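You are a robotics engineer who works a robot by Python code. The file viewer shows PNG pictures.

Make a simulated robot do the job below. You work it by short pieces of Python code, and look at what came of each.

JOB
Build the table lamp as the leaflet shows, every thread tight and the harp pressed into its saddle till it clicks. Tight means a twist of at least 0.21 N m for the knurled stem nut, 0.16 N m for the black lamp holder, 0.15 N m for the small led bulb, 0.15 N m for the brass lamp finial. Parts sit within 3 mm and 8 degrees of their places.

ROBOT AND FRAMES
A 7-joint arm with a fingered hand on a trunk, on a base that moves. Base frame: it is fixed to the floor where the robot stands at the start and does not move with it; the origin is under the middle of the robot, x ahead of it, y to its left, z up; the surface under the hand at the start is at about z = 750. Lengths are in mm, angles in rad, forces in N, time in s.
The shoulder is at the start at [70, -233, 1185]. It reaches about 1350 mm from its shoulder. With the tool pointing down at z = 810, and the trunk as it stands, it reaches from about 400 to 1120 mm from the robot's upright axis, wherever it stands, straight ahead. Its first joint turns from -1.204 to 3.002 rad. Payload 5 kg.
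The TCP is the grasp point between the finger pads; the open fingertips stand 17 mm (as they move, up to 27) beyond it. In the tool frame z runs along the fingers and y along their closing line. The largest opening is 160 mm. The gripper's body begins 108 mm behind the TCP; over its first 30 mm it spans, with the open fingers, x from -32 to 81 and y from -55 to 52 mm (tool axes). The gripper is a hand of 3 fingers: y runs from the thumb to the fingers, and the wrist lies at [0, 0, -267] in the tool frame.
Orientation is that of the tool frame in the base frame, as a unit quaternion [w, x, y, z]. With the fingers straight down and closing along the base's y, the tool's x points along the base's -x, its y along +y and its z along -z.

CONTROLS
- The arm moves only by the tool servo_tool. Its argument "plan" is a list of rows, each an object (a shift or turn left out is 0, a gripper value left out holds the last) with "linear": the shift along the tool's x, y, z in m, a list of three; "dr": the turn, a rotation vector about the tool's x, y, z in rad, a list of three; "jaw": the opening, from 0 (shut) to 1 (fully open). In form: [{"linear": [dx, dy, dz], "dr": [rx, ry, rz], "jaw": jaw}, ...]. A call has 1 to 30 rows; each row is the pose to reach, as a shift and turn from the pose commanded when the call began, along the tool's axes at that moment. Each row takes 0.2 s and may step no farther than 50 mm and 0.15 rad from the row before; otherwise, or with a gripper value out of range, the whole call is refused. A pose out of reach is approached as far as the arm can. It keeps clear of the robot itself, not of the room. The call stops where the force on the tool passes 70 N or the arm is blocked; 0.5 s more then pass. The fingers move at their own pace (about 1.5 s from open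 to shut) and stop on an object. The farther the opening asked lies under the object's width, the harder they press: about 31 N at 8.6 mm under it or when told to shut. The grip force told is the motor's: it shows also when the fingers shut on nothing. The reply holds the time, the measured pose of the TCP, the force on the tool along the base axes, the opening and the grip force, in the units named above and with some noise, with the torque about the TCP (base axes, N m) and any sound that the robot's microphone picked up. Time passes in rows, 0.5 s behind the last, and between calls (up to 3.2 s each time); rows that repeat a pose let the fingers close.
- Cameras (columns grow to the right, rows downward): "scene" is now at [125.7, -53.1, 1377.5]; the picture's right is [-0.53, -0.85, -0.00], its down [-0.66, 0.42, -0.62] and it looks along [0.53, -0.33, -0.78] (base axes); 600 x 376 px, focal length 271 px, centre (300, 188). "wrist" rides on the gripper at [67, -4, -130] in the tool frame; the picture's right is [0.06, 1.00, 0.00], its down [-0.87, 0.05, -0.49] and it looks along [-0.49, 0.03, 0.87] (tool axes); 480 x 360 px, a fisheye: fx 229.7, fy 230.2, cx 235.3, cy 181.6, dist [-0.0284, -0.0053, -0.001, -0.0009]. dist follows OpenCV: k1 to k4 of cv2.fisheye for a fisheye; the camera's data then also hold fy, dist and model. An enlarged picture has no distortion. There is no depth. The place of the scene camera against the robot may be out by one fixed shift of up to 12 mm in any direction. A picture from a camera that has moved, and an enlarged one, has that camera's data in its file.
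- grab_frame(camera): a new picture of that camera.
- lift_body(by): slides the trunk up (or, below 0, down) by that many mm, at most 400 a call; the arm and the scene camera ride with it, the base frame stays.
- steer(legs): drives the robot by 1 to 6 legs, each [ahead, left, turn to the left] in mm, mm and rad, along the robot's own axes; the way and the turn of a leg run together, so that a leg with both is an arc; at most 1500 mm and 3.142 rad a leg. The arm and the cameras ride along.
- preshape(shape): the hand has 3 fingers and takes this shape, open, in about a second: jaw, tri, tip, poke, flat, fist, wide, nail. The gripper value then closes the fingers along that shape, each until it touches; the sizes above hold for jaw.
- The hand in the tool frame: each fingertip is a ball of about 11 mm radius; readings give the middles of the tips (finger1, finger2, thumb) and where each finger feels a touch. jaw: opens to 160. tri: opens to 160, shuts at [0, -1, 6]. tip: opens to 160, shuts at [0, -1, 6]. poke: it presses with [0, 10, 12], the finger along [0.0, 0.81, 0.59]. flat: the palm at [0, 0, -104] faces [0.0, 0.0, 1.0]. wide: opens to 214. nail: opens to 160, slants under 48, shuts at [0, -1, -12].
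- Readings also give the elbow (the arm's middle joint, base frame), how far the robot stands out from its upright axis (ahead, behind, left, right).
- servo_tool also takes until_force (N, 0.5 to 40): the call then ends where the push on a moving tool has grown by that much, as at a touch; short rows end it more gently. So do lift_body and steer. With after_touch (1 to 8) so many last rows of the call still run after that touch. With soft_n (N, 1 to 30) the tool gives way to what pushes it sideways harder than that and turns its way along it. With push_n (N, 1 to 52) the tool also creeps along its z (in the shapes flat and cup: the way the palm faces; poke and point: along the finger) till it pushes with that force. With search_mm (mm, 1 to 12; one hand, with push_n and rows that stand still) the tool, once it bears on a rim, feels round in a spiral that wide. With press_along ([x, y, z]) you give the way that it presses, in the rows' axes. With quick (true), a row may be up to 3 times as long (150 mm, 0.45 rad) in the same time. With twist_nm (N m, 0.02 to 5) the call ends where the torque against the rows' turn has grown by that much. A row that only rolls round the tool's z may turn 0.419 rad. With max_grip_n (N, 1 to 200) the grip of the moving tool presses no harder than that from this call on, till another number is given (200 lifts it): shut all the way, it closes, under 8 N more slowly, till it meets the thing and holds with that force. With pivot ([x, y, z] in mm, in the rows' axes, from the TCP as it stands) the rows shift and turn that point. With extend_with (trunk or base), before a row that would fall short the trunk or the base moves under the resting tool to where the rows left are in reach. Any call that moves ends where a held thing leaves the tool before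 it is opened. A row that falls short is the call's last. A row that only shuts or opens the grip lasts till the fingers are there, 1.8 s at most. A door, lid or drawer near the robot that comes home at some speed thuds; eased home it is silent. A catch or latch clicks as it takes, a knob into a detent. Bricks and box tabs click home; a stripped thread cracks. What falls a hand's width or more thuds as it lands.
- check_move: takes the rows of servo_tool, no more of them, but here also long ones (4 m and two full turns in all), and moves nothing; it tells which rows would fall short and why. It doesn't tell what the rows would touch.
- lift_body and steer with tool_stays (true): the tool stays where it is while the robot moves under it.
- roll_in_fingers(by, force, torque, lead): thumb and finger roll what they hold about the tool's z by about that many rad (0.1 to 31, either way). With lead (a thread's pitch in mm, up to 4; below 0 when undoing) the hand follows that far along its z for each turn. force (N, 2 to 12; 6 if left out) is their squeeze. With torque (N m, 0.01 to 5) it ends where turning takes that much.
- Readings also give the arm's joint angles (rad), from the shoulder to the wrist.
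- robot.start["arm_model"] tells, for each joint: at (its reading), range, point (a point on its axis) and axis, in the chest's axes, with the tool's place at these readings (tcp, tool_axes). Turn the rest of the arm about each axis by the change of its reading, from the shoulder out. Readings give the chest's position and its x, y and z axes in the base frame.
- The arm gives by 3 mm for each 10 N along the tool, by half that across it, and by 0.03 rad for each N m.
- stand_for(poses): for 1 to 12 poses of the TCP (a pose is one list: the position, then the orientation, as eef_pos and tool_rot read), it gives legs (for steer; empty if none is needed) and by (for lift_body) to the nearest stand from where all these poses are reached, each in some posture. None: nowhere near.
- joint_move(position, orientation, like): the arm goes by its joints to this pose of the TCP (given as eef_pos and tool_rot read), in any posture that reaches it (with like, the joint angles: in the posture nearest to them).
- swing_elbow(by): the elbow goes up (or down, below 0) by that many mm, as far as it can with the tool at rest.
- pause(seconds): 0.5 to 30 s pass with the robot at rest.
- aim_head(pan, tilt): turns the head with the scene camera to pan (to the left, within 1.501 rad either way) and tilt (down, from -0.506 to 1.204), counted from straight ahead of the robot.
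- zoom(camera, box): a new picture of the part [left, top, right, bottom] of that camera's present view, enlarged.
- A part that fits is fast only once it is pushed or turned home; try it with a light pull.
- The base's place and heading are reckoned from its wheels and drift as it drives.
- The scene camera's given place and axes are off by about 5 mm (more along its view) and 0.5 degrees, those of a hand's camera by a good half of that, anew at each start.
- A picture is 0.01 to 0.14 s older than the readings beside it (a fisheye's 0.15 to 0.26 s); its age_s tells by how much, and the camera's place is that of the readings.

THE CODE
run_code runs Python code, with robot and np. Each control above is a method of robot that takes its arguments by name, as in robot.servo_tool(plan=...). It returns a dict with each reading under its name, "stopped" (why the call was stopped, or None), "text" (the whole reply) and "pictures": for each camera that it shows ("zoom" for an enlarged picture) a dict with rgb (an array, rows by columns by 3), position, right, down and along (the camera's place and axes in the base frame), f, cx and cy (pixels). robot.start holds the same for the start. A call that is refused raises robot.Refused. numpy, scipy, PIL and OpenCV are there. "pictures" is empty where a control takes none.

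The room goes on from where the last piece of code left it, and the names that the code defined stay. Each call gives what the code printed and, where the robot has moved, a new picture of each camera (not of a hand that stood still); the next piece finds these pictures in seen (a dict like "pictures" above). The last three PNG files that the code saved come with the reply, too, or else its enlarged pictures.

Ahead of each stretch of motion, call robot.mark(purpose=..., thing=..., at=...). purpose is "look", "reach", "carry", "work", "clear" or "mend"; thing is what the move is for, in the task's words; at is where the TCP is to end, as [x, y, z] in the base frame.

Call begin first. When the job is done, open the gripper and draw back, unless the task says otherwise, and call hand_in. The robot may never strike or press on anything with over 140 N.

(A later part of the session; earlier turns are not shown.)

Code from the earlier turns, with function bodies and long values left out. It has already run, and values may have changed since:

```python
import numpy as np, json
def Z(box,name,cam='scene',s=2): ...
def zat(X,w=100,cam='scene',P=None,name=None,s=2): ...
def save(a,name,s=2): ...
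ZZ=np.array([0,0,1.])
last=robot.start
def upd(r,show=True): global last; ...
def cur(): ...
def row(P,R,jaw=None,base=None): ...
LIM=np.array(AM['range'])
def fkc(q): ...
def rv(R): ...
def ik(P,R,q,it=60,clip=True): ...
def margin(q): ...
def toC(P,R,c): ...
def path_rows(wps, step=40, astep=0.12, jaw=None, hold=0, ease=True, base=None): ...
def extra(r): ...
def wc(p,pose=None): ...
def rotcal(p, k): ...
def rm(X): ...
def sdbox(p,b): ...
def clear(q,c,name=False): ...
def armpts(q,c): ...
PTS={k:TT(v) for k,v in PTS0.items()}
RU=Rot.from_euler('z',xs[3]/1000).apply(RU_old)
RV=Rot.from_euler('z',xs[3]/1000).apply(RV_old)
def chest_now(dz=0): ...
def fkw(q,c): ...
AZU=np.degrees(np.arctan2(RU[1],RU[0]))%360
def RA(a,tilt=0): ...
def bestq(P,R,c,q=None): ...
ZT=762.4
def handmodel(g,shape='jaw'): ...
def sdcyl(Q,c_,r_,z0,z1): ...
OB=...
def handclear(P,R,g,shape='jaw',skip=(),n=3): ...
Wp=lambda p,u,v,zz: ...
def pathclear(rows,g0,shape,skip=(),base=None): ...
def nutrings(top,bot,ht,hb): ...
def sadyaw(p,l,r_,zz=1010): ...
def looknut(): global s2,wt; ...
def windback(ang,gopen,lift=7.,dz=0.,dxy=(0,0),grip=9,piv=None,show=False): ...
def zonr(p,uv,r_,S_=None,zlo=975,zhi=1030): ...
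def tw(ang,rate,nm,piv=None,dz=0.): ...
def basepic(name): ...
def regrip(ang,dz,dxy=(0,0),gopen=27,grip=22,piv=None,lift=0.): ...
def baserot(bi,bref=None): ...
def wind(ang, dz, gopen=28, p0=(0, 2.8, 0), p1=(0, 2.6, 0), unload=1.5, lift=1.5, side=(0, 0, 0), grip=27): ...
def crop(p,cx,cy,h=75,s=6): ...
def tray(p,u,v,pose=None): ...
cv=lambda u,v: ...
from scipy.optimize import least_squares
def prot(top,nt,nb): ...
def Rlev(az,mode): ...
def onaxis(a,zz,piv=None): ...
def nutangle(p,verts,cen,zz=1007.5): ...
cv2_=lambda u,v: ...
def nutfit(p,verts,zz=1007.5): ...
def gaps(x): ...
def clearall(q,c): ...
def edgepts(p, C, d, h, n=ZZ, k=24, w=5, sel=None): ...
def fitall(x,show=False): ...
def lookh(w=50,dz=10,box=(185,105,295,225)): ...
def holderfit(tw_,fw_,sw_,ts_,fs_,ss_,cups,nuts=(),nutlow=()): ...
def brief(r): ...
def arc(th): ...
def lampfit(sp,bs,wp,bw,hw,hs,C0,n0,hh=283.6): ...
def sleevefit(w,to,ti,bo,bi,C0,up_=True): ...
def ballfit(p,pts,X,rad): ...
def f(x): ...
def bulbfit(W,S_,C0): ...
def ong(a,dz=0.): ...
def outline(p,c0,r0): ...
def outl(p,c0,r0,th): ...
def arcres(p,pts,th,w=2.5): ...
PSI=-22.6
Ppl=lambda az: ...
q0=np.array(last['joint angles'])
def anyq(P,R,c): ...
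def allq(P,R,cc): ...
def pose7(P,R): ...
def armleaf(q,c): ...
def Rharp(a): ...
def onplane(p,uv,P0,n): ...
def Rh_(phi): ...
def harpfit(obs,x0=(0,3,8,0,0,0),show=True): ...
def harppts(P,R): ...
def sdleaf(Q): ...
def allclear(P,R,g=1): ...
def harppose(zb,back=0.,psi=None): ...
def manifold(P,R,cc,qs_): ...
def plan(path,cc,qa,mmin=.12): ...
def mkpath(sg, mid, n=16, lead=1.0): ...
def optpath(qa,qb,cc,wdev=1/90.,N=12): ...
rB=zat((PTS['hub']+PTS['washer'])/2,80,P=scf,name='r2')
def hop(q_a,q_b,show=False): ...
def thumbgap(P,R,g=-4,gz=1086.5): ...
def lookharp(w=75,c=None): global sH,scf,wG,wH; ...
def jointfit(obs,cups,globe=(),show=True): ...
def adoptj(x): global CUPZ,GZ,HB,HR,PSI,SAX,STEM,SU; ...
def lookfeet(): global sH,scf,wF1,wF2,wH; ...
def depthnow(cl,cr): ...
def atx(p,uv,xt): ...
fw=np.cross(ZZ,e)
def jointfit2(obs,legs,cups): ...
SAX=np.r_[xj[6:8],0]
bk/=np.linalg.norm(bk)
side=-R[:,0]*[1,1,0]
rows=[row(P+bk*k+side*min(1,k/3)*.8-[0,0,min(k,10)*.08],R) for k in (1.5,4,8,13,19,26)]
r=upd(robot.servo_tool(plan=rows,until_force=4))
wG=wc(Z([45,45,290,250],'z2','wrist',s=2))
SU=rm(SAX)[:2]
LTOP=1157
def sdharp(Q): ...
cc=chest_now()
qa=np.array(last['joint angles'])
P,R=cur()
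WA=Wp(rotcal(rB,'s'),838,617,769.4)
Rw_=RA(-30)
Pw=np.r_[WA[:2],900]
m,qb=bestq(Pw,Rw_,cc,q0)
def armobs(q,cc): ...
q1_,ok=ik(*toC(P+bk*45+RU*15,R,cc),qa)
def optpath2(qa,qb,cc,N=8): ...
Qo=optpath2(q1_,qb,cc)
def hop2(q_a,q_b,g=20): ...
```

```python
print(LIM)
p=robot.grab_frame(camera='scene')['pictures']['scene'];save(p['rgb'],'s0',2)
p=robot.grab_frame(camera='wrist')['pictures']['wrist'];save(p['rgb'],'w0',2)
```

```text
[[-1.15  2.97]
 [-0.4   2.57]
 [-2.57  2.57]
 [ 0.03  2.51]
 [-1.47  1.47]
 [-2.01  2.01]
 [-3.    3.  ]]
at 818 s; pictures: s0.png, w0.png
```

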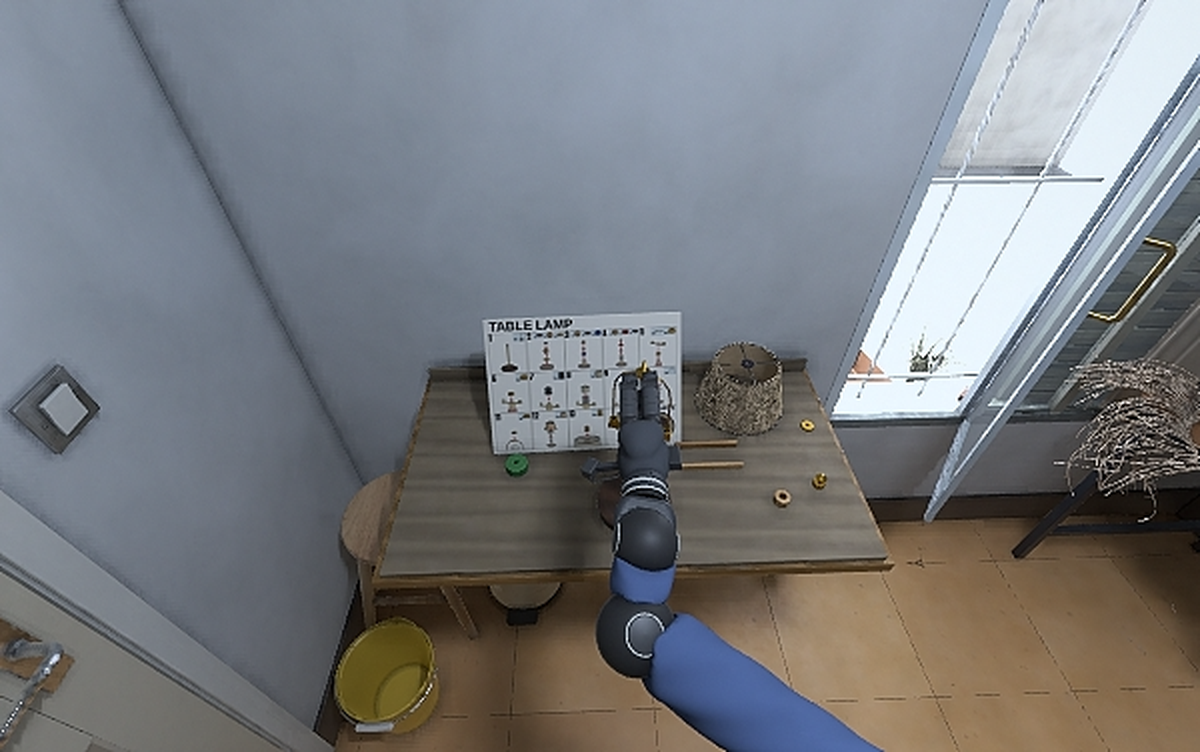

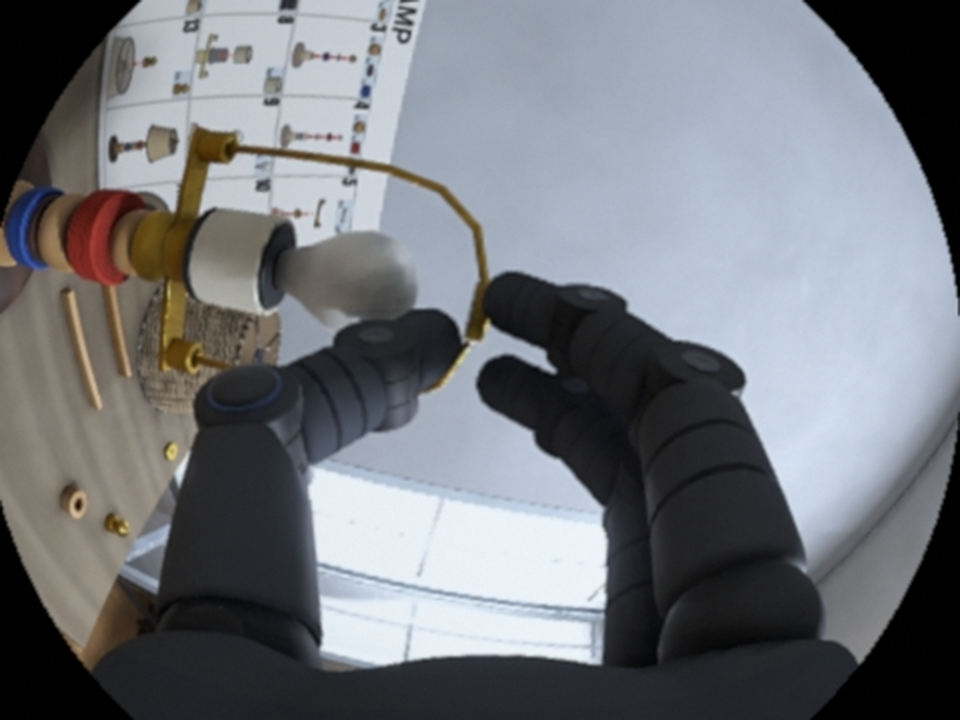

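```python
cc=chest_now();q0=np.array(last['joint angles']);print(q0,cc[0],rm(cc[0]),last['elbow'])
def desc(q):
    p,R_=fkw(q,cc);zt=R_[:,2];xt=R_[:,0]
    azz=(np.degrees(np.arctan2(zt[1],zt[0]))-AZU+180)%360-180;elz=np.degrees(np.arcsin(zt[2]))
    azx=(np.degrees(np.arctan2(xt[1],xt[0]))-AZU+180)%360-180;elx=np.degrees(np.arcsin(xt[2]))
    e=cc[1]@fkc(q)[2][3]+cc[0]
    return f"q {np.round(q,2)} P {np.round(rm(p))} z az {azz:.0f} el {elz:.0f} | x az {azx:.0f} el {elx:.0f} elbow {np.round(rm(e))} m {margin(q):.2f} {handclear(p,R_,20,n=1)} {armobs(q,cc)}"
QP=[q0,[-0.04,0.37,-0.85,2.21,1.16,-0.17,-0.47],[0.27,0.85,-1.09,2.2,0.65,-0.19,-0.24],[0.6,1.0,-1.28,2.24,0.25,-0.19,-0.15],[1.07,0.94,-1.45,2.12,-0.28,-0.09,0.04],[1.47,0.73,-1.63,2.02,-0.72,0,0.16],[1.88,0.3,-1.9,1.8,-1.22,0.24,0.28]]
for q in QP:print(desc(np.array(q)))
print('washer hover')
for a in(-30,150):
    S_=allq(WA+[0,0,130],RA(a),cc)
    S_=[q for q in S_ if margin(q)>.05]
    for q in S_[::max(1,len(S_)//8)]:print(a,desc(q))
```

```text
[-0.01  0.38 -0.69  2.21  1.13 -0.48 -0.38] [   3.4  354.3 1519.5] [ 374.07 -604.16 1519.5 ] [-142.7, -45.5, 991.8]
q [-0.    0.38 -0.69  2.21  1.13 -0.48 -0.38] P [ 469.  135. 1135.] z az 84 el -3 | x az 174 el -10 elbow [ 765. -435.  991.] m 0.31 [(-1.7, 'lamp')] (184, 'lamp')
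q [-0.04  0.37 -0.85  2.21  1.16 -0.17 -0.47] P [ 405.   70. 1157.] z az 87 el 9 | x az 175 el -15 elbow [ 759. -460.  987.] m 0.30 [(82.3, 'lamp')] (254, 'lamp')
q [ 0.27  0.85 -1.09  2.2   0.65 -0.19 -0.24] P [ 316.   79. 1163.] z az 130 el 9 | x az -148 el -42 elbow [ 956. -302. 1145.] m 0.31 [(102.5, 'lamp')] (188, 'lamp')
q [ 0.6   1.   -1.28  2.24  0.25 -0.19 -0.15] P [ 264.   40. 1167.] z az 152 el -3 | x az -113 el -57 elbow [ 994. -219. 1253.] m 0.27 [(138.9, 'lamp')] (177, 'lamp')
q [ 1.07  0.94 -1.45  2.12 -0.28 -0.09  0.04] P [ 214.   69. 1166.] z az 170 el -22 | x az -61 el -57 elbow [ 950. -103. 1352.] m 0.39 [(135.4, 'lamp')] (136, 'lamp')
q [ 1.47  0.73 -1.63  2.02 -0.72  0.    0.16] P [ 174.   69. 1177.] z az -179 el -46 | x az -24 el -41 elbow [ 844.    1. 1475.] m 0.49 [(182.6, 'saddle')] (209, 'lamp')
q [ 1.88  0.3  -1.9   1.8  -1.22  0.24  0.28] P [ 187.   87. 1206.] z az -169 el -87 | x az -10 el -3 elbow [ 617.   44. 1676.] m 0.25 [(253.7, 'saddle')] (343, 'saddle')
washer hover
-30 q [ 1.48  0.8  -2.21  0.86 -0.96  0.39 -0.66] P [907. 359. 899.] z az 96 el -90 | x az -30 el -0 elbow [ 886.  -25. 1463.] m 0.35 [(71.2, 'shade')] (191, 'shade')
-30 q [ 1.41  0.82 -2.    0.81 -1.08  0.28 -0.78] P [907. 359. 899.] z az 170 el -90 | x az -30 el -0 elbow [ 893.  -33. 1439.] m 0.39 [(71.2, 'shade')] (191, 'shade')
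-30 q [ 1.32  0.83 -1.78  0.77 -1.17  0.16 -0.87] P [907. 359. 899.] z az 167 el -90 | x az -30 el -0 elbow [ 896.  -40. 1415.] m 0.29 [(71.2, 'shade')] (191, 'shade')
-30 q [ 1.24  0.83 -1.56  0.73 -1.25  0.03 -0.96] P [907. 359. 899.] z az 163 el -90 | x az -30 el -0 elbow [ 897.  -46. 1392.] m 0.21 [(71.2, 'shade')] (189, 'wall')
-30 q [ 1.17  0.82 -1.34  0.69 -1.32 -0.12 -1.04] P [907. 359. 899.] z az 157 el -90 | x az -30 el -0 elbow [ 895.  -52. 1369.] m 0.15 [(71.2, 'shade')] (189, 'wall')
-30 q [ 1.1   0.8  -1.11  0.65 -1.37 -0.27 -1.12] P [907. 359. 899.] z az 151 el -90 | x az -30 el -0 elbow [ 890.  -57. 1348.] m 0.09 [(71.2, 'shade')] (191, 'shade')
-30 q [ 1.03  0.78 -0.89  0.62 -1.41 -0.44 -1.18] P [907. 359. 899.] z az 146 el -90 | x az -30 el -0 elbow [ 884.  -61. 1327.] m 0.05 [(71.2, 'shade')] (191, 'shade')
-30 q [ 1.55  0.77 -2.42  0.9  -0.83  0.48 -0.54] P [907. 359. 899.] z az 174 el -90 | x az -30 el -0 elbow [ 876.  -16. 1487.] m 0.15 [(71.2, 'shade')] (191, 'shade')
150 q [ 0.8   0.51  0.4   0.64 -1.39 -1.53  1.46] P [907. 359. 899.] z az 81 el -90 | x az 150 el 0 elbow [ 798.  -78. 1210.] m 0.08 [(69.9, 'shade')] (161, 'sash')
150 q [ 0.75  0.43  0.55  0.77 -1.17 -1.68  1.19] P [907. 359. 899.] z az 32 el -90 | x az 150 el -0 elbow [ 765.  -90. 1176.] m 0.30 [(70.0, 'shade')] (178, 'sash')
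150 q [ 0.7   0.38  0.58  0.89 -0.86 -1.72  0.9 ] P [907. 359. 899.] z az -34 el -90 | x az 150 el -0 elbow [ 743. -104. 1149.] m 0.29 [(70.0, 'shade')] (191, 'shade')
150 q [ 0.66  0.35  0.54  0.97 -0.54 -1.73  0.61] P [907. 359. 899.] z az -22 el -90 | x az 150 el -0 elbow [ 731. -117. 1131.] m 0.28 [(70.0, 'shade')] (191, 'shade')
150 q [ 0.64  0.34  0.47  1.01 -0.2  -1.73  0.32] P [907. 359. 899.] z az -3 el -90 | x az 150 el -0 elbow [ 725. -124. 1122.] m 0.28 [(70.0, 'shade')] (191, 'shade')
150 q [ 1.13  0.81 -1.2   0.67 -1.35 -0.21  2.06] P [907. 359. 899.] z az 149 el -90 | x az 150 el 0 elbow [ 892.  -55. 1357.] m 0.11 [(70.0, 'shade')] (190, 'wall')
150 q [ 1.24  0.83 -1.54  0.72 -1.26  0.02  2.17] P [907. 359. 899.] z az 158 el -90 | x az 150 el 0 elbow [ 897.  -47. 1390.] m 0.21 [(70.0, 'shade')] (189, 'wall')
150 q [ 1.36  0.83 -1.88  0.79 -1.13  0.21  2.31] P [907. 359. 899.] z az 166 el -90 | x az 150 el 0 elbow [ 895.  -37. 1425.] m 0.33 [(70.0, 'shade')] (191, 'shade')
150 q [ 1.48  0.81 -2.2   0.85 -0.97  0.38  2.47] P [907. 359. 899.] z az 171 el -90 | x az 150 el 0 elbow [ 887.  -25. 1461.] m 0.37 [(70.0, 'shade')] (191, 'shade')
150 q [ 1.58  0.76 -2.5   0.92 -0.77  0.51  2.66] P [907. 359. 899.] z az 175 el -90 | x az 150 el 0 elbow [ 870.  -12. 1496.] m 0.07 [(70.0, 'shade')] (191, 'shade')
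at 818 s; pictures: none, as the robot has not moved
```

```python
import time
def optpath3(Q0,cc,g=60,dh=70,nf=25,skip=(),lampd=None):
    Q0=np.array(Q0,float);qa,qb=Q0[0],Q0[-1];N=len(Q0)-2;M=handmodel(g,'jaw')
    def node(q):
        p,Rr=fkw(q,cc);Qh=rm(p+M[:,:3]@Rr.T);S=armpts(q,cc);Qa=rm(S[:,:3])
        hc=[float((f(Qh)-M[:,3]).min()) for k,f in OB.items() if k in('lamp','saddle','shade','leaflet','wall','board','finial','railF','railB') and k not in skip]
        ac=[float((OB[k](Qa)-S[:,3]).min()) for k in('lamp','saddle','shade','leaflet','wall','board') if k not in skip]
        pen=np.r_[np.maximum(dh-np.array(hc),0)/15,np.maximum(100-np.array(ac),0)/20,np.maximum(.28-np.minimum(q-LIM[:,0],LIM[:,1]-q),0)*8]
        return p,Rr,pen
    cache={}
    def nd(q):
        k=q.tobytes()
        if k not in cache:cache[k]=node(q)
        return cache[k]
    def f(x):
        Q=np.vstack([qa,x.reshape(-1,7),qb]);F=[nd(q) for q in Q];Pp=np.array([f_[0] for f_ in F])
        out=[np.diff(Q,axis=0).ravel()*1.5,np.diff(Pp,axis=0).ravel()/110,np.diff(Pp,2,axis=0).ravel()/90,np.diff(Q,2,axis=0).ravel()*1.5]
        out+=[rv(F[i][1].T@F[i+1][1])*2 for i in range(N+1)]
        out+=[f_[2] for f_ in F[1:-1]]
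        return np.concatenate(out)
    def jacf(x):
        f0=f(x);J=np.zeros((len(f0),len(x)))
        for i in range(len(x)):
            x2=x.copy();x2[i]+=2e-3;J[:,i]=(f(x2)-f0)/2e-3
        return J
    rr=least_squares(f,Q0[1:-1].ravel(),jac=jacf,max_nfev=nf);return np.vstack([qa,rr.x.reshape(-1,7),qb]),rr.cost
def resamp(QQ,n):
    QQ=np.array(QQ,float);t=np.r_[0,np.cumsum(np.linalg.norm(np.diff(QQ,axis=0),axis=1))]
    return np.array([[np.interp(s,t,QQ[:,j]) for j in range(7)] for s in np.linspace(0,t[-1],n)])
P0,R0=cur()
qa,ok=ik(*toC(P0+bk*50+ZZ*3,R0,cc),q0);print(ok,desc(qa))
qw=np.array([1.44,0.82,-2.1,0.84,-1.03,0.34,-0.72]);qw,ok=ik(*toC(WA+[0,0,125],RA(-30),cc),qw);print(ok,desc(qw))
t0=time.time()
G=[qa]+[np.array(q) for q in QP[2:6]]+[np.array([1.6,.7,-1.9,1.5,-.9,.2,-.2]),qw]
QA,cA=optpath3(resamp(G,16),cc);print(cA,time.time()-t0)
for q in QA:print(desc(q))
```

```text
True q [-0.07  0.37 -0.72  2.27  1.17 -0.43 -0.43] P [ 468.   89. 1133.] z az 84 el -3 | x az 174 el -10 elbow [ 767. -473.  989.] m 0.24 [(43.1, 'lamp')] (230, 'lamp')
True q [ 1.43  0.81 -2.1   0.83 -1.02  0.34 -0.73] P [907. 359. 894.] z az 37 el -90 | x az -30 el 0 elbow [ 888.  -28. 1447.] m 0.45 [(70.0, 'shade')] (187, 'shade')
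6.2697493374967195 6.602660655975342
q [-0.07  0.37 -0.72  2.27  1.17 -0.43 -0.43] P [ 468.   89. 1133.] z az 84 el -3 | x az 174 el -10 elbow [ 767. -473.  989.] m 0.24 [(43.1, 'lamp')] (230, 'lamp')
q [-0.02  0.46 -0.82  2.26  1.03 -0.4  -0.33] P [ 396.   89. 1147.] z az 96 el 1 | x az -175 el -12 elbow [ 801. -438. 1005.] m 0.26 [(72.9, 'lamp')] (234, 'lamp')
q [ 0.08  0.58 -0.87  2.24  0.87 -0.41 -0.24] P [ 356.  108. 1169.] z az 107 el 4 | x az -165 el -19 elbow [ 852. -380. 1039.] m 0.27 [(92.8, 'saddle')] (209, 'lamp')
q [ 0.21  0.71 -0.9   2.24  0.67 -0.46 -0.13] P [ 332.  131. 1197.] z az 117 el 4 | x az -155 el -27 elbow [ 901. -318. 1091.] m 0.28 [(86.6, 'lamp')] (178, 'lamp')
q [ 0.36  0.83 -0.93  2.24  0.45 -0.51 -0.01] P [ 320.  155. 1225.] z az 125 el 1 | x az -146 el -36 elbow [ 942. -262. 1154.] m 0.28 [(77.2, 'saddle')] (160, 'lamp')
q [ 0.53  0.93 -0.96  2.23  0.21 -0.54  0.12] P [ 324.  181. 1248.] z az 131 el -4 | x az -135 el -44 elbow [ 974. -219. 1224.] m 0.29 [(77.6, 'saddle')] (143, 'lamp')
q [ 0.7   1.02 -1.    2.19 -0.05 -0.52  0.24] P [ 344.  209. 1253.] z az 134 el -11 | x az -122 el -51 elbow [ 998. -192. 1291.] m 0.32 [(74.2, 'lamp')] (137, 'lamp')
q [ 0.88  1.09 -1.06  2.13 -0.32 -0.45  0.35] P [ 382.  237. 1241.] z az 135 el -21 | x az -103 el -53 elbow [1015. -177. 1351.] m 0.38 [(74.1, 'lamp')] (140, 'lamp')
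q [ 1.04  1.12 -1.14  2.05 -0.58 -0.35  0.39] P [ 432.  263. 1219.] z az 136 el -33 | x az -86 el -50 elbow [1021. -164. 1395.] m 0.47 [(69.6, 'lamp')] (154, 'lamp')
q [ 1.17  1.11 -1.23  1.92 -0.79 -0.23  0.36] P [ 489.  288. 1188.] z az 136 el -44 | x az -73 el -42 elbow [1017. -148. 1426.] m 0.59 [(70.5, 'lamp')] (172, 'lamp')
q [ 1.28  1.1  -1.33  1.78 -0.96 -0.11  0.24] P [ 554.  306. 1150.] z az 138 el -55 | x az -63 el -33 elbow [1009. -134. 1447.] m 0.51 [(86.3, 'lamp')] (195, 'saddle')
q [ 1.36  1.08 -1.45  1.61 -1.07 -0.01  0.07] P [ 625.  320. 1107.] z az 142 el -64 | x az -56 el -25 elbow [ 999. -120. 1463.] m 0.40 [(89.2, 'leaflet')] (220, 'saddle')
q [ 1.42  1.04 -1.59  1.44 -1.13  0.08 -0.13] P [ 700.  330. 1063.] z az 147 el -72 | x az -50 el -17 elbow [ 986. -105. 1475.] m 0.34 [(93.5, 'leaflet')] (254, 'leaflet')
q [ 1.47  1.   -1.75  1.25 -1.14  0.15 -0.34] P [ 775.  338. 1015.] z az 154 el -78 | x az -45 el -11 elbow [ 968.  -86. 1481.] m 0.32 [(102.3, 'shade')] (238, 'wall')
q [ 1.48  0.93 -1.92  1.05 -1.11  0.24 -0.54] P [847. 347. 962.] z az 163 el -84 | x az -38 el -5 elbow [ 938.  -61. 1476.] m 0.36 [(67.5, 'shade')] (215, 'wall')
q [ 1.43  0.81 -2.1   0.83 -1.02  0.34 -0.73] P [907. 359. 894.] z az 37 el -90 | x az -30 el 0 elbow [ 888.  -28. 1447.] m 0.45 [(70.0, 'shade')] (187, 'shade')
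at 818 s; pictures: none, as the robot has not moved
```

```python
OBs=dict(OB)
OB['finial']=lambda Q:np.hypot(Q[:,0]-SU[0],Q[:,1]-SU[1])-15   # temporary: tall column over the lamp
QB,cB=optpath3(resamp([qa,[-0.04,0.45,-0.85,2.25,1.05,-0.3,-0.4],[.3,.9,-1.1,2.25,.55,-.4,-.1],[.8,1.2,-1.3,2.25,-.2,-.3,.1],[1.3,1.25,-1.5,2.1,-.8,-.2,.1],[1.6,1.2,-1.7,1.7,-1.1,0,-.2],qw],16),cc,nf=40)
OB.update(OBs)
print(cB)
for q in QB:print(desc(q))
def qrows(QQ,g,hold=0,step=45,astep=.14,pre=[]):
    W=pre+[fkw(q,cc) for q in QQ[1:]]
    return path_rows(W,step,astep,jaw=None,hold=hold)
for QQ in(QA,QB):
    rows=qrows(QQ,40,pre=[(P0+bk*45,R0)]);print(len(rows))
    print(robot.check_move(plan=rows[:30])['text'][:900])
```

```text
4.533634545643311
q [-0.07  0.37 -0.72  2.27  1.17 -0.43 -0.43] P [ 468.   89. 1133.] z az 84 el -3 | x az 174 el -10 elbow [ 767. -473.  989.] m 0.24 [(43.1, 'lamp')] (230, 'lamp')
q [-0.18  0.61 -0.72  2.26  0.95 -0.37 -0.27] P [ 480.   63. 1084.] z az 96 el -2 | x az -173 el -20 elbow [ 894. -497. 1051.] m 0.25 [(65.3, 'lamp')] (252, 'lamp')
q [-0.21  0.85 -0.7   2.24  0.7  -0.38 -0.12] P [ 493.   57. 1044.] z az 109 el -8 | x az -156 el -30 elbow [ 993. -472. 1134.] m 0.27 [(69.7, 'lamp')] (247, 'saddle')
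q [-0.17  1.05 -0.69  2.23  0.42 -0.41  0.01] P [ 509.   57. 1012.] z az 120 el -18 | x az -137 el -36 elbow [1055. -430. 1219.] m 0.29 [(70.0, 'lamp')] (235, 'saddle')
q [-0.07  1.19 -0.7   2.21  0.13 -0.43  0.12] P [531.  58. 984.] z az 127 el -29 | x az -117 el -39 elbow [1085. -390. 1287.] m 0.31 [(67.3, 'saddle')] (221, 'saddle')
q [ 0.07  1.26 -0.74  2.17 -0.16 -0.41  0.18] P [560.  61. 962.] z az 132 el -39 | x az -99 el -38 elbow [1096. -359. 1330.] m 0.34 [(67.1, 'saddle')] (209, 'saddle')
q [ 0.23  1.29 -0.81  2.11 -0.42 -0.39  0.21] P [592.  73. 946.] z az 134 el -48 | x az -86 el -34 elbow [1095. -332. 1350.] m 0.40 [(74.1, 'saddle')] (196, 'saddle')
q [ 0.41  1.28 -0.89  2.03 -0.63 -0.35  0.2 ] P [624.  98. 935.] z az 136 el -56 | x az -77 el -30 elbow [1087. -303. 1356.] m 0.48 [(79.7, 'saddle')] (182, 'saddle')
q [ 0.58  1.25 -0.99  1.93 -0.79 -0.3   0.15] P [656. 128. 927.] z az 136 el -62 | x az -70 el -25 elbow [1075. -272. 1361.] m 0.58 [(92.7, 'saddle')] (176, 'saddle')
q [ 0.75  1.22 -1.11  1.81 -0.91 -0.24  0.07] P [690. 161. 920.] z az 138 el -68 | x az -63 el -21 elbow [1062. -240. 1368.] m 0.56 [(110.8, 'saddle')] (181, 'saddle')
q [ 0.9   1.18 -1.25  1.68 -0.99 -0.17 -0.04] P [725. 194. 914.] z az 140 el -73 | x az -58 el -17 elbow [1046. -206. 1380.] m 0.48 [(121.3, 'bulbstand')] (198, 'saddle')
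q [ 1.05  1.14 -1.4   1.53 -1.04 -0.1  -0.17] P [761. 227. 908.] z az 143 el -77 | x az -52 el -13 elbow [1027. -172. 1394.] m 0.43 [(112.8, 'bulbstand')] (227, 'saddle')
q [ 1.19  1.08 -1.56  1.37 -1.07 -0.01 -0.31] P [797. 261. 902.] z az 149 el -80 | x az -47 el -9 elbow [1003. -137. 1411.] m 0.40 [(91.0, 'shade')] (212, 'shade')
q [ 1.3   1.01 -1.74  1.19 -1.07  0.09 -0.45] P [834. 294. 898.] z az 156 el -84 | x az -42 el -6 elbow [ 973. -100. 1428.] m 0.39 [(74.3, 'shade')] (196, 'shade')
q [ 1.39  0.92 -1.92  1.02 -1.05  0.21 -0.59] P [870. 327. 895.] z az 164 el -86 | x az -36 el -3 elbow [ 935.  -63. 1442.] m 0.41 [(67.2, 'shade')] (189, 'shade')
q [ 1.43  0.81 -2.1   0.83 -1.02  0.34 -0.73] P [907. 359. 894.] z az 37 el -90 | x az -30 el 0 elbow [ 888.  -28. 1447.] m 0.45 [(70.0, 'shade')] (187, 'shade')
28
every row is in reach
fingertips at the last pose, as now bent (base frame): [[317.0, -687.0, 889.0], [345.0, -679.0, 889.0], [339.0, -710.0, 891.0]]
24
every row is in reach
fingertips at the last pose, as now bent (base frame): [[317.0, -687.0, 889.0], [345.0, -679.0, 889.0], [339.0, -710.0, 891.0]]
at 818 s; pictures: scene, wrist
```

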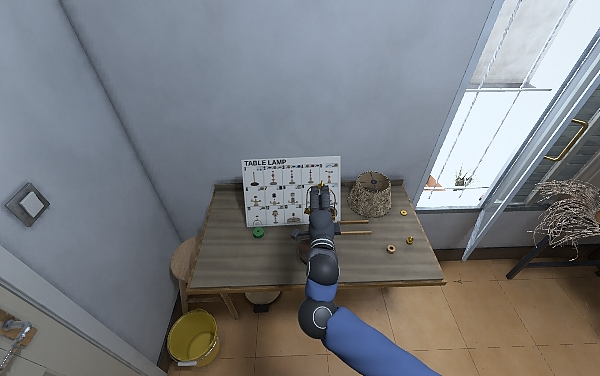

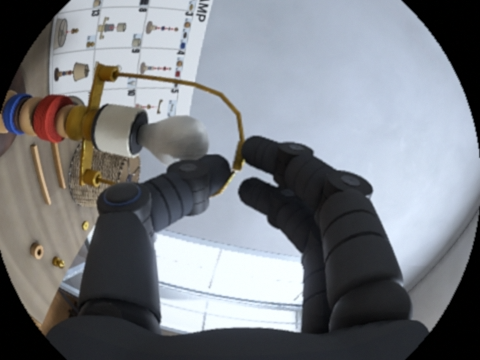

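```python
P0,R0=cur()
W=[(P0+bk*50,R0)]+[fkw(q,cc) for q in QB[1:-1]]+[(WA+[0,0,125],RA(-27))]
# keep 20 mm farther from the lamp on the first half
for i in range(1,8):W[i]=(W[i][0]-RV*20*min(1,i/1.5)*(1 if i<6 else (8-i)/3),W[i][1])
rows=path_rows(W,42,.13,hold=2);print(len(rows))
print(pathclear(rows,7,'jaw'))
t=robot.check_move(plan=rows)['text'];print(t[:300])
if 'every row is in reach' in t and len(rows)<=30:
    robot.mark(purpose='reach',thing='brass washer',at=[float(v) for v in WA+[0,0,-8]])
    r=upd(robot.servo_tool(plan=rows));extra(r)
```

```text
28
[(16.7, 'lamp'), (51.2, 'lamp'), (70.0, 'lamp'), (79.4, 'lamp'), (84.7, 'lamp'), (88.6, 'lamp'), (90.6, 'lamp'), (90.0, 'lamp'), (88.9, 'saddle'), (87.0, 'saddle'), (85.5, 'saddle'), (86.0, 'saddle'), (86.5, 'saddle'), (86.9, 'saddle'), (86.2, 'saddle'), (88.8, 'saddle'), (98.1, 'saddle'), (114.5, 'saddle'), (122.7, 'bulbstand'), (113.3, 'bulbstand'), (102.9, 'shade'), (83.8, 'shade'), (70.9, 'shade'), (64.8, 'shade'), (67.6, 'shade'), (70.0, 'shade'), (70.0, 'shade'), (70.0, 'shade')]
every row is in reach
fingertips at the last pose, as now bent (base frame): [[316.0, -688.0, 889.0], [344.0, -678.0, 889.0], [340.0, -710.0, 891.0]]
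t 824.7 stop None pos [334.7, -696.0, 894.5] az 199.3 tilt 0.3 roll 0.3 F [-0.1, -0.8, 0.0] T [0.0, 0.01, -0.02] gap 6.9 grip 0.0
     {'mean force': [0.01, -0.06, -0.17], 'fingertips': [[14.6, 14.2, 6.9], [-14.7, 12.8, 5.9], [0.7, -14.8, 3.7]], 'joint angles': [1.114, 0.833, -1.187, 0.728, -1.361, -0.223, -1.103], 'elbow': [29.1, -402.2, 1354.1], "joints allow a turn about the tool's z of": [4.189, -2.443]}
['mean force: [0.01, -0.06, -0.17]', "joints allow a turn about the tool's z of: [4.189, -2.443]"]
at 825 s; pictures: scene, wrist
```

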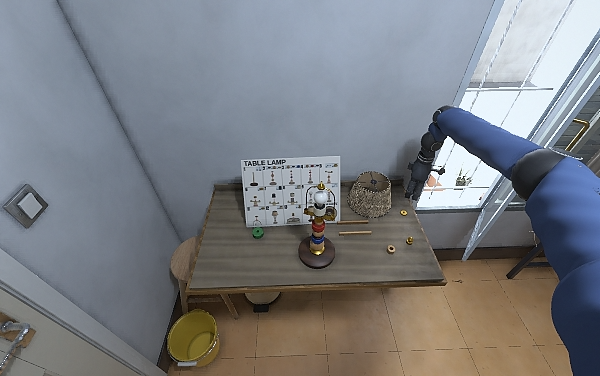

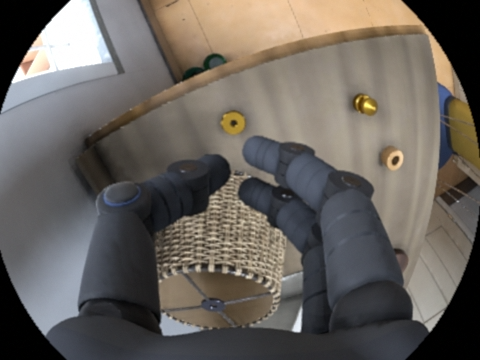

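```python
POSE_W=cur()
wwas2=wc(Z([205,100,265,145],'z1','wrist',s=2))
whub=wc(Z([150,245,290,350],'z2','wrist',s=2))
sl=rotcal(zat(np.r_[SAX[:2],1090],70,P=rotcal(robot.grab_frame(camera='scene')['pictures']['scene'],'s'),name='sA'),'s')
print(wwas2['rgb'].shape,sl['rgb'].shape)
```

```text
(480, 480, 3) (376, 600, 3)
at 825 s; pictures: z1.png, z2.png, sA.png
```

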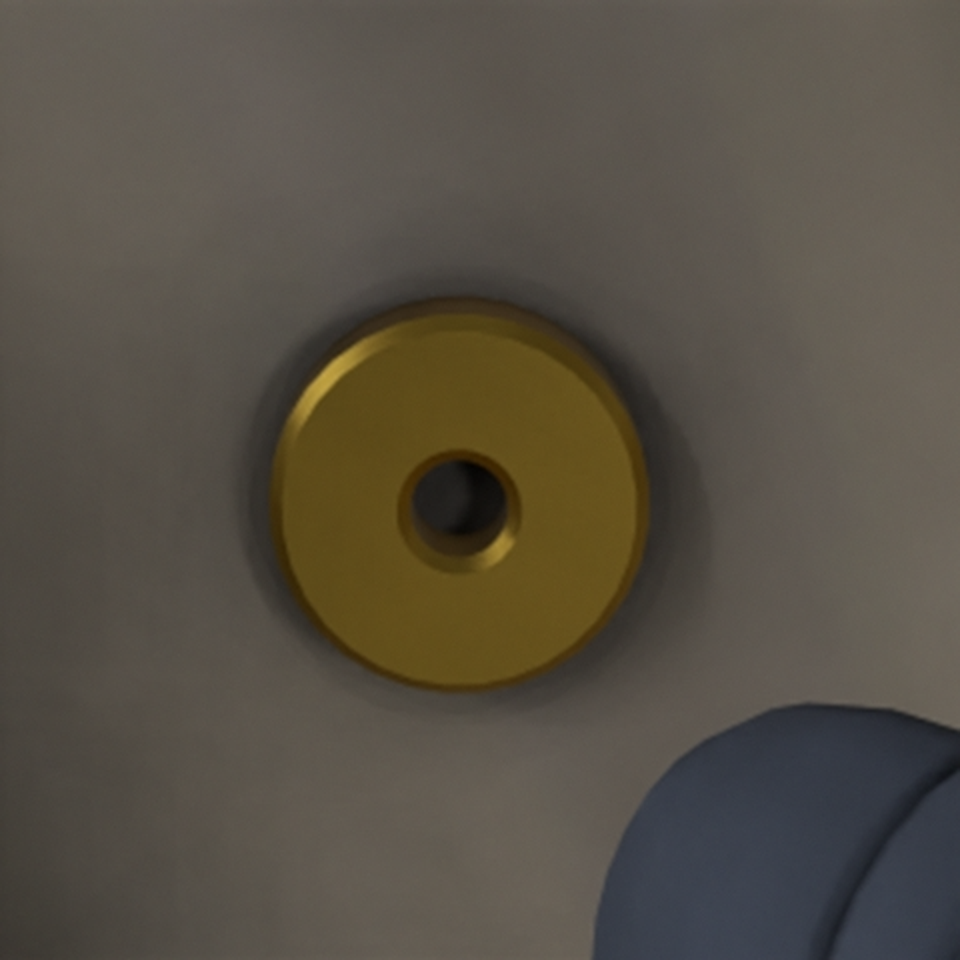

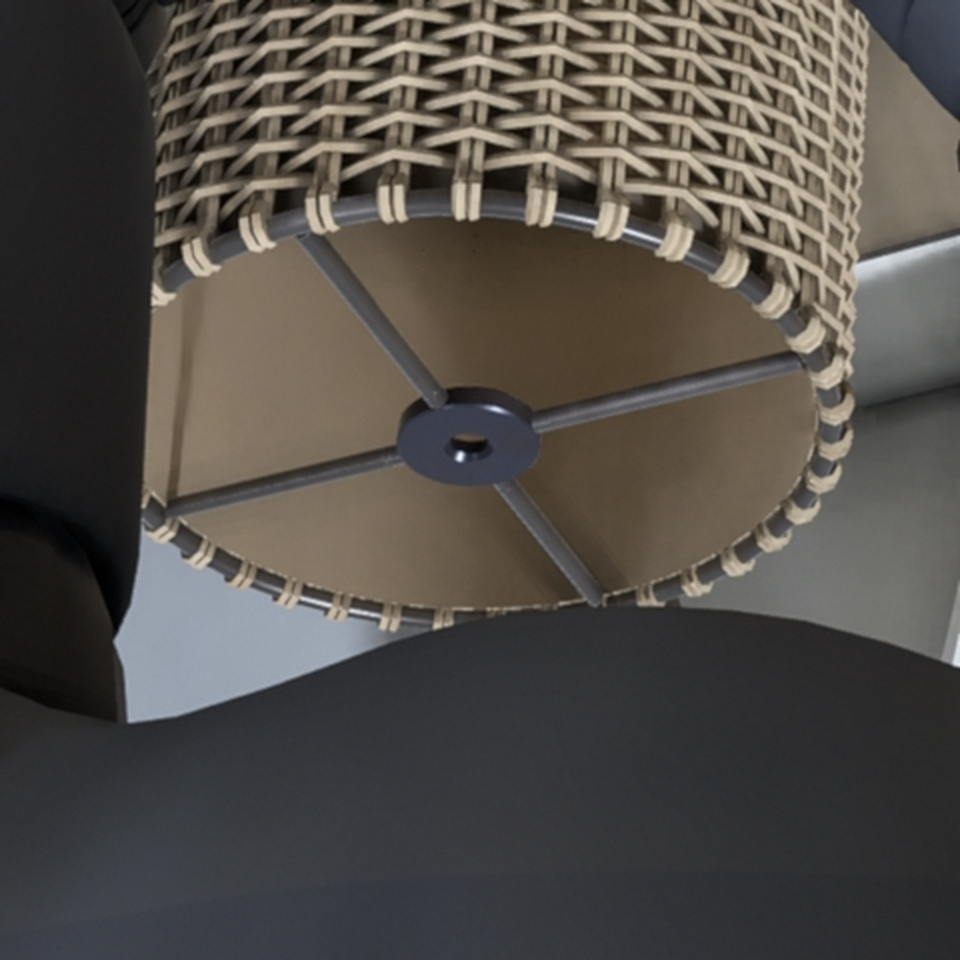

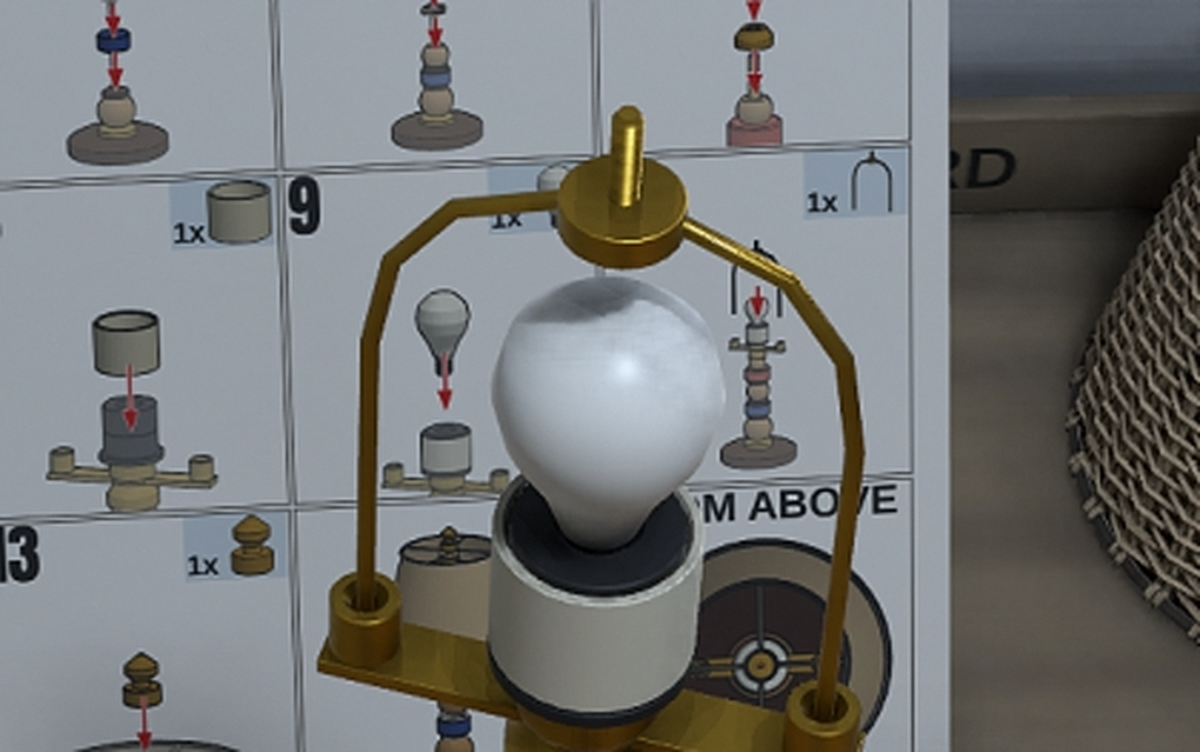

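```python
pl=Z([243,203,318,232],'z3','scene',s=2)
for zt in(ZT+5,ZT+7):
    c_=Wp(wwas2,460,511,zt);print(c_,rm(c_),np.linalg.norm(Wp(wwas2,272,500,zt)-Wp(wwas2,650,500,zt)),np.linalg.norm(Wp(wwas2,412,508,zt)-Wp(wwas2,508,508,zt)))
print('WA',WA)
for zt in(892,896,900):
    h_=Wp(whub,468,443,zt);print('hub',h_,rm(h_),np.linalg.norm(Wp(whub,397,443,zt)-Wp(whub,541,443,zt)))
    E=[rm(Wp(whub,u,v,zt-2)) for u,v in[(302,235),(598,603),(170,513),(805,360)]]
    print(np.round(E,1),np.degrees(np.arctan2(*(E[0]-E[1])[1::-1])),np.degrees(np.arctan2(*(E[2]-E[3])[1::-1])),np.linalg.norm(E[0]-E[1]),np.linalg.norm(E[2]-E[3]))
```

```text
[ 335.5  -696.96  767.4 ] [905.12 361.98 767.4 ] 27.970711539535383 7.111791179245273
[ 335.   -697.18  769.4 ] [905.63 361.76 769.4 ] 27.752991838679613 7.056434094535105
WA [ 331.89 -696.39  769.4 ]
hub [ 500.64 -653.59  892.  ] [759.72 451.48 892.  ] 28.51613915837891
[[825.7 451.  890. ]
 [686.4 455.1 890. ]
 [758.9 522.4 890. ]
 [755.3 382.4 890. ]] -1.671351288998437 88.55964090209731 139.3931677281867 140.07568543971465
hub [ 493.69 -655.73  896.  ] [766.07 447.93 896.  ] 27.654249437449025
[[830.  447.5 894. ]
 [694.8 451.5 894. ]
 [765.2 516.8 894. ]
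 [761.7 380.9 894. ]] -1.6713512889984359 88.5596409020973 135.24278289652068 135.90497887203074
hub [ 486.73 -657.87  900.  ] [772.42 444.37 900.  ] 26.79235971651916
[[834.3 444.  898. ]
 [703.2 447.8 898. ]
 [771.4 511.2 898. ]
 [768.1 379.5 898. ]] -1.671351288998436 88.55964090209727 131.09239806485456 131.7342723043467
at 825 s; pictures: z3.png
```

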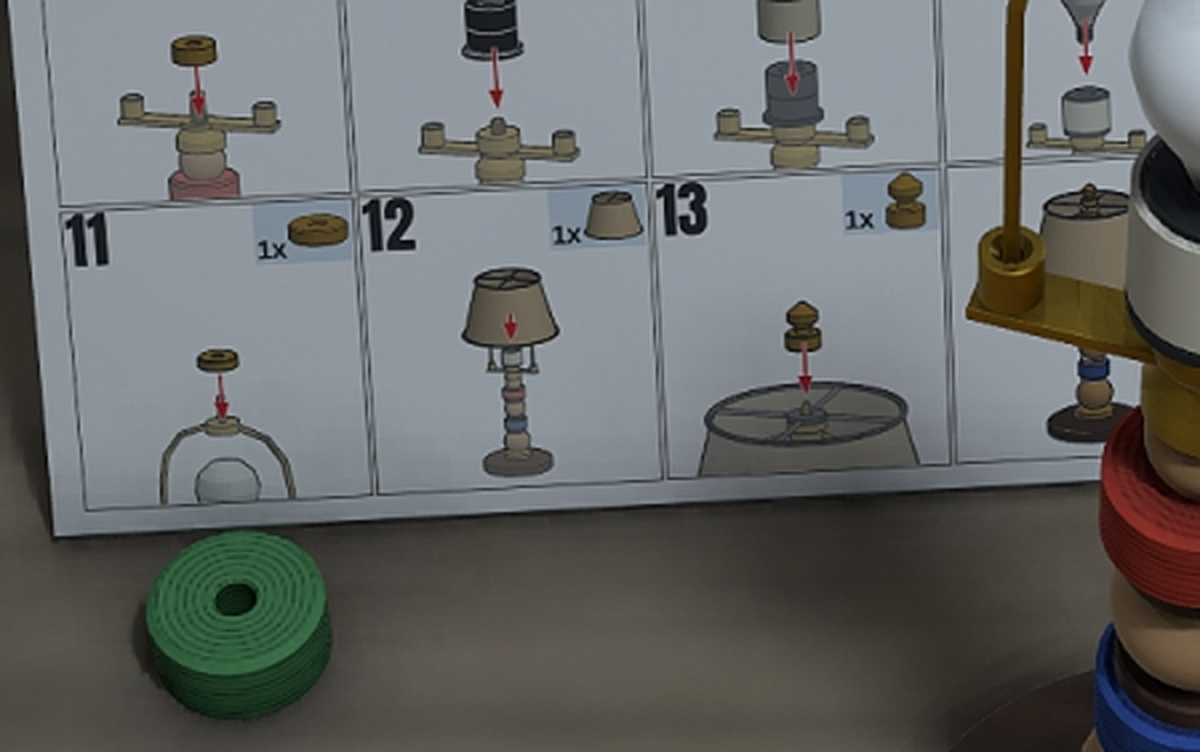

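```python
WA2=np.array([335.1,-697.1,769.4])
r=upd(robot.preshape(shape='nail'),False);print(r['fingertips'],r['finger_gap'])
Rw=RA(-27);Pw=np.r_[WA2[:2],768]-Rw@np.array([0,-.5,0])
rows=path_rows([(Pw+ZZ*35,Rw),(Pw,Rw)],20,.12,jaw=40/160,hold=2);print(len(rows),pathclear(rows,160,'nail',skip=('washer','board')))
t=robot.check_move(plan=rows)['text'];print(t[:200])
if 'every row is in reach' in t:
    r=upd(robot.servo_tool(plan=rows,max_grip_n=8));extra(r)
    wb_=wc(Z([185,125,295,235],'z1','wrist',s=2))
```

```text
[[15.6, 87.2, 8.2], [-15.1, 87.3, 7.8], [-0.6, -88.9, 6.1]] 159.5
10 [(88.0, 'shade'), (78.4, 'shade'), (69.3, 'shade'), (60.8, 'shade'), (57.0, 'shade'), (50.5, 'shade'), (46.9, 'shade'), (45.6, 'shade'), (45.6, 'shade'), (45.6, 'shade')]
every row is in reach
fingertips at the last pose, as now bent (base frame): [[291.0, -620.0, 760.0], [320.0, -610.0, 761.0], [364.0, -781.0, 763.0]]
t 828.1 stop None pos [337.6, -704.6, 767.9] az 199.5 tilt -0.1 roll -0.5 F [0.1, -1.9, 4.0] T [-0.18, -0.03, -0.02] gap 44.0 grip 8.0
     {'mean force': [0.62, -1.86, 9.29], 'fingertips': [[14.6, 28.0, -13.3], [-14.7, 27.9, -13.0], [0.2, -35.6, -6.6]], 'touch': [None, None, [-1.7, -30.1, 5.9]], 'joint angles': [1.105, 0.553, -1.41, 0.148, -1.154, 0.026, -1.346], 'elbow': [165.4, -339.9, 1302.9], "joints allow a turn about the tool's z of": [4.189, -2.443]}
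['mean force: [0.62, -1.86, 9.29]', 'touch: [-, -, [-1.7, -30.1, 5.9]]', "joints allow a turn about the tool's z of: [4.189, -2.443]"]
at 828 s; pictures: scene, wrist, z1.png
```

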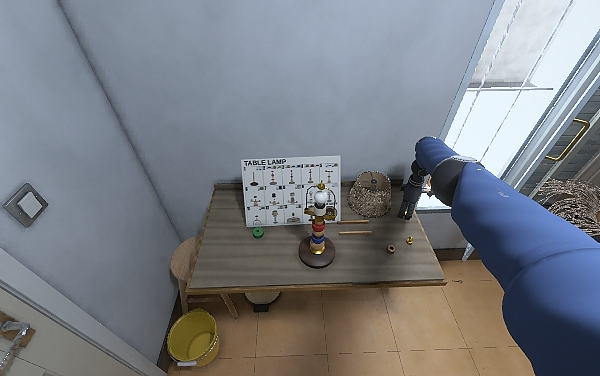

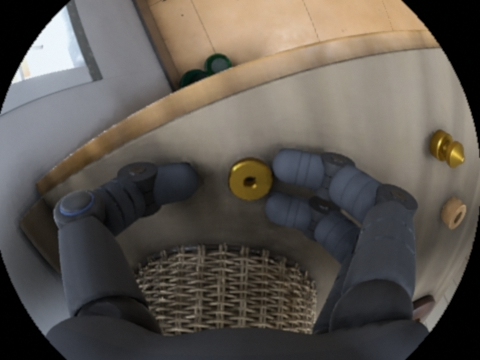

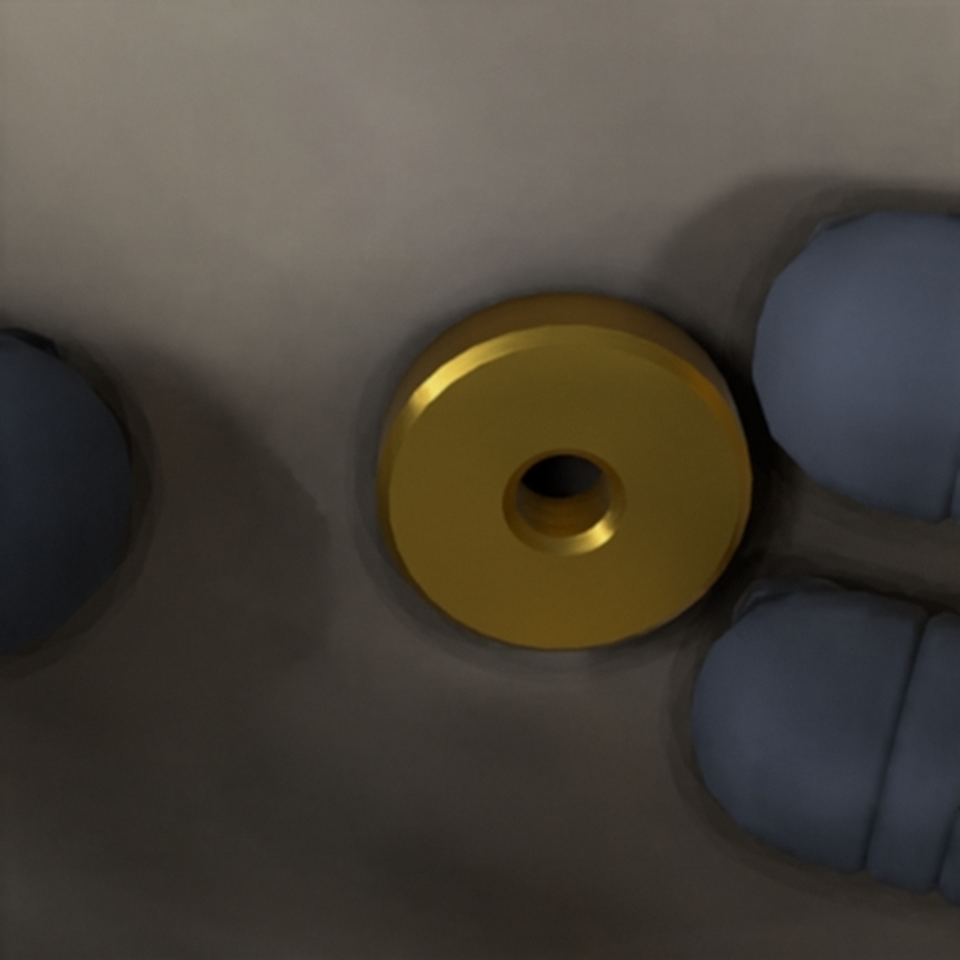

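```python
print(last['chest position'],last['trunk travel left (down, up)'])
print(robot.check_move(plan=[dict(linear=[0,0,.010],dr=[0,0,0])])['text'])
print(robot.check_move(plan=[dict(linear=[0,0,.020],dr=[0,0,0])])['text'])
c_=Wp(wb_,564,502,ZT+7);P,R=cur();print(c_,R.T@(c_-P),np.linalg.norm(Wp(wb_,377,490,ZT+6)-Wp(wb_,752,490,ZT+6)))
for dz in(0,-30,-60,-90):
    c2=chest_now(dz);m,q=bestq(np.r_[WA2[:2],760],Rw,c2);print(dz,m,np.round(q,2))
```

```text
[5.9, 350.1, 1517.5] [-909.0, 31.0]
every row is in reach
fingertips at the last pose, as now bent (base frame): [[311.0, -675.0, 771.0], [339.0, -665.0, 771.0], [346.0, -731.0, 766.0]]
every row is in reach
fingertips at the last pose, as now bent (base frame): [[311.0, -675.0, 761.0], [339.0, -665.0, 761.0], [346.0, -731.0, 756.0]]
[ 337.63 -694.21  769.4 ] [-3.48  9.78 -1.58] 29.110659633957773
0 0.45260816755513444 [ 1.21  0.64 -2.11  0.49 -0.89  0.47 -0.81]
-30 0.4912086716664622 [ 1.24  0.7  -1.99  0.57 -0.97  0.36 -0.87]
-60 0.48350543812844116 [ 1.32  0.74 -2.08  0.69 -0.95  0.37 -0.8 ]
-90 0.4786799562857106 [ 1.36  0.78 -2.07  0.76 -0.99  0.34 -0.79]
at 828 s; pictures: scene, wrist
```

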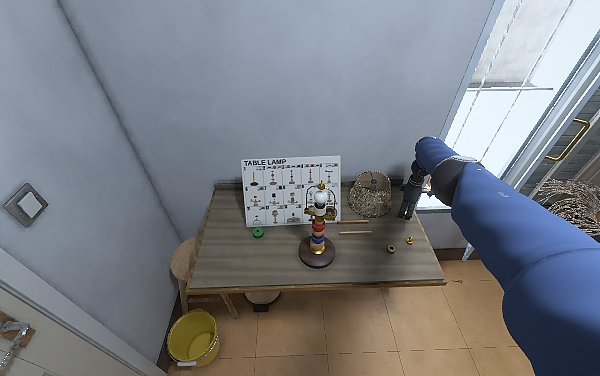

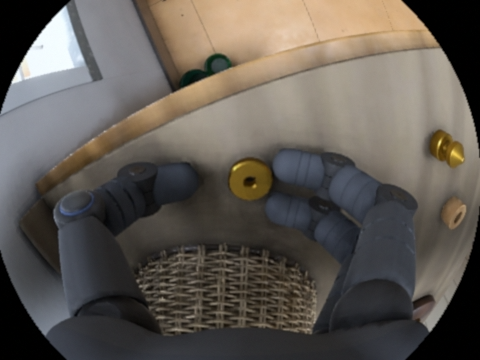

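```python
rw=dict(linear=[-.0015,.001,-.004],dr=[0,0,0],jaw=40/160)
r=upd(robot.servo_tool(plan=[dict(rw) for _ in range(3)]));extra(r)
wb_=wc(Z([185,125,295,235],'z1','wrist',s=2))
```

```text
t 829.6 stop None pos [336.9, -699.6, 771.9] az 199.5 tilt -0.1 roll 0.0 F [0.2, 1.1, 0.9] T [-0.01, 0.03, 0.04] gap 39.2 grip 0.1
     {'mean force': [0.23, 0.42, 0.28], 'fingertips': [[15.0, 30.3, -10.9], [-15.2, 30.3, -12.1], [0.2, -32.3, -12.3]], 'joint angles': [1.096, 0.634, -1.407, 0.333, -1.169, -0.012, -1.251], 'elbow': [125.1, -360.7, 1306.4], "joints allow a turn about the tool's z of": [6.283, -2.443]}
['mean force: [0.23, 0.42, 0.28]', "joints allow a turn about the tool's z of: [6.283, -2.443]"]
at 830 s; pictures: scene, wrist, z1.png
```

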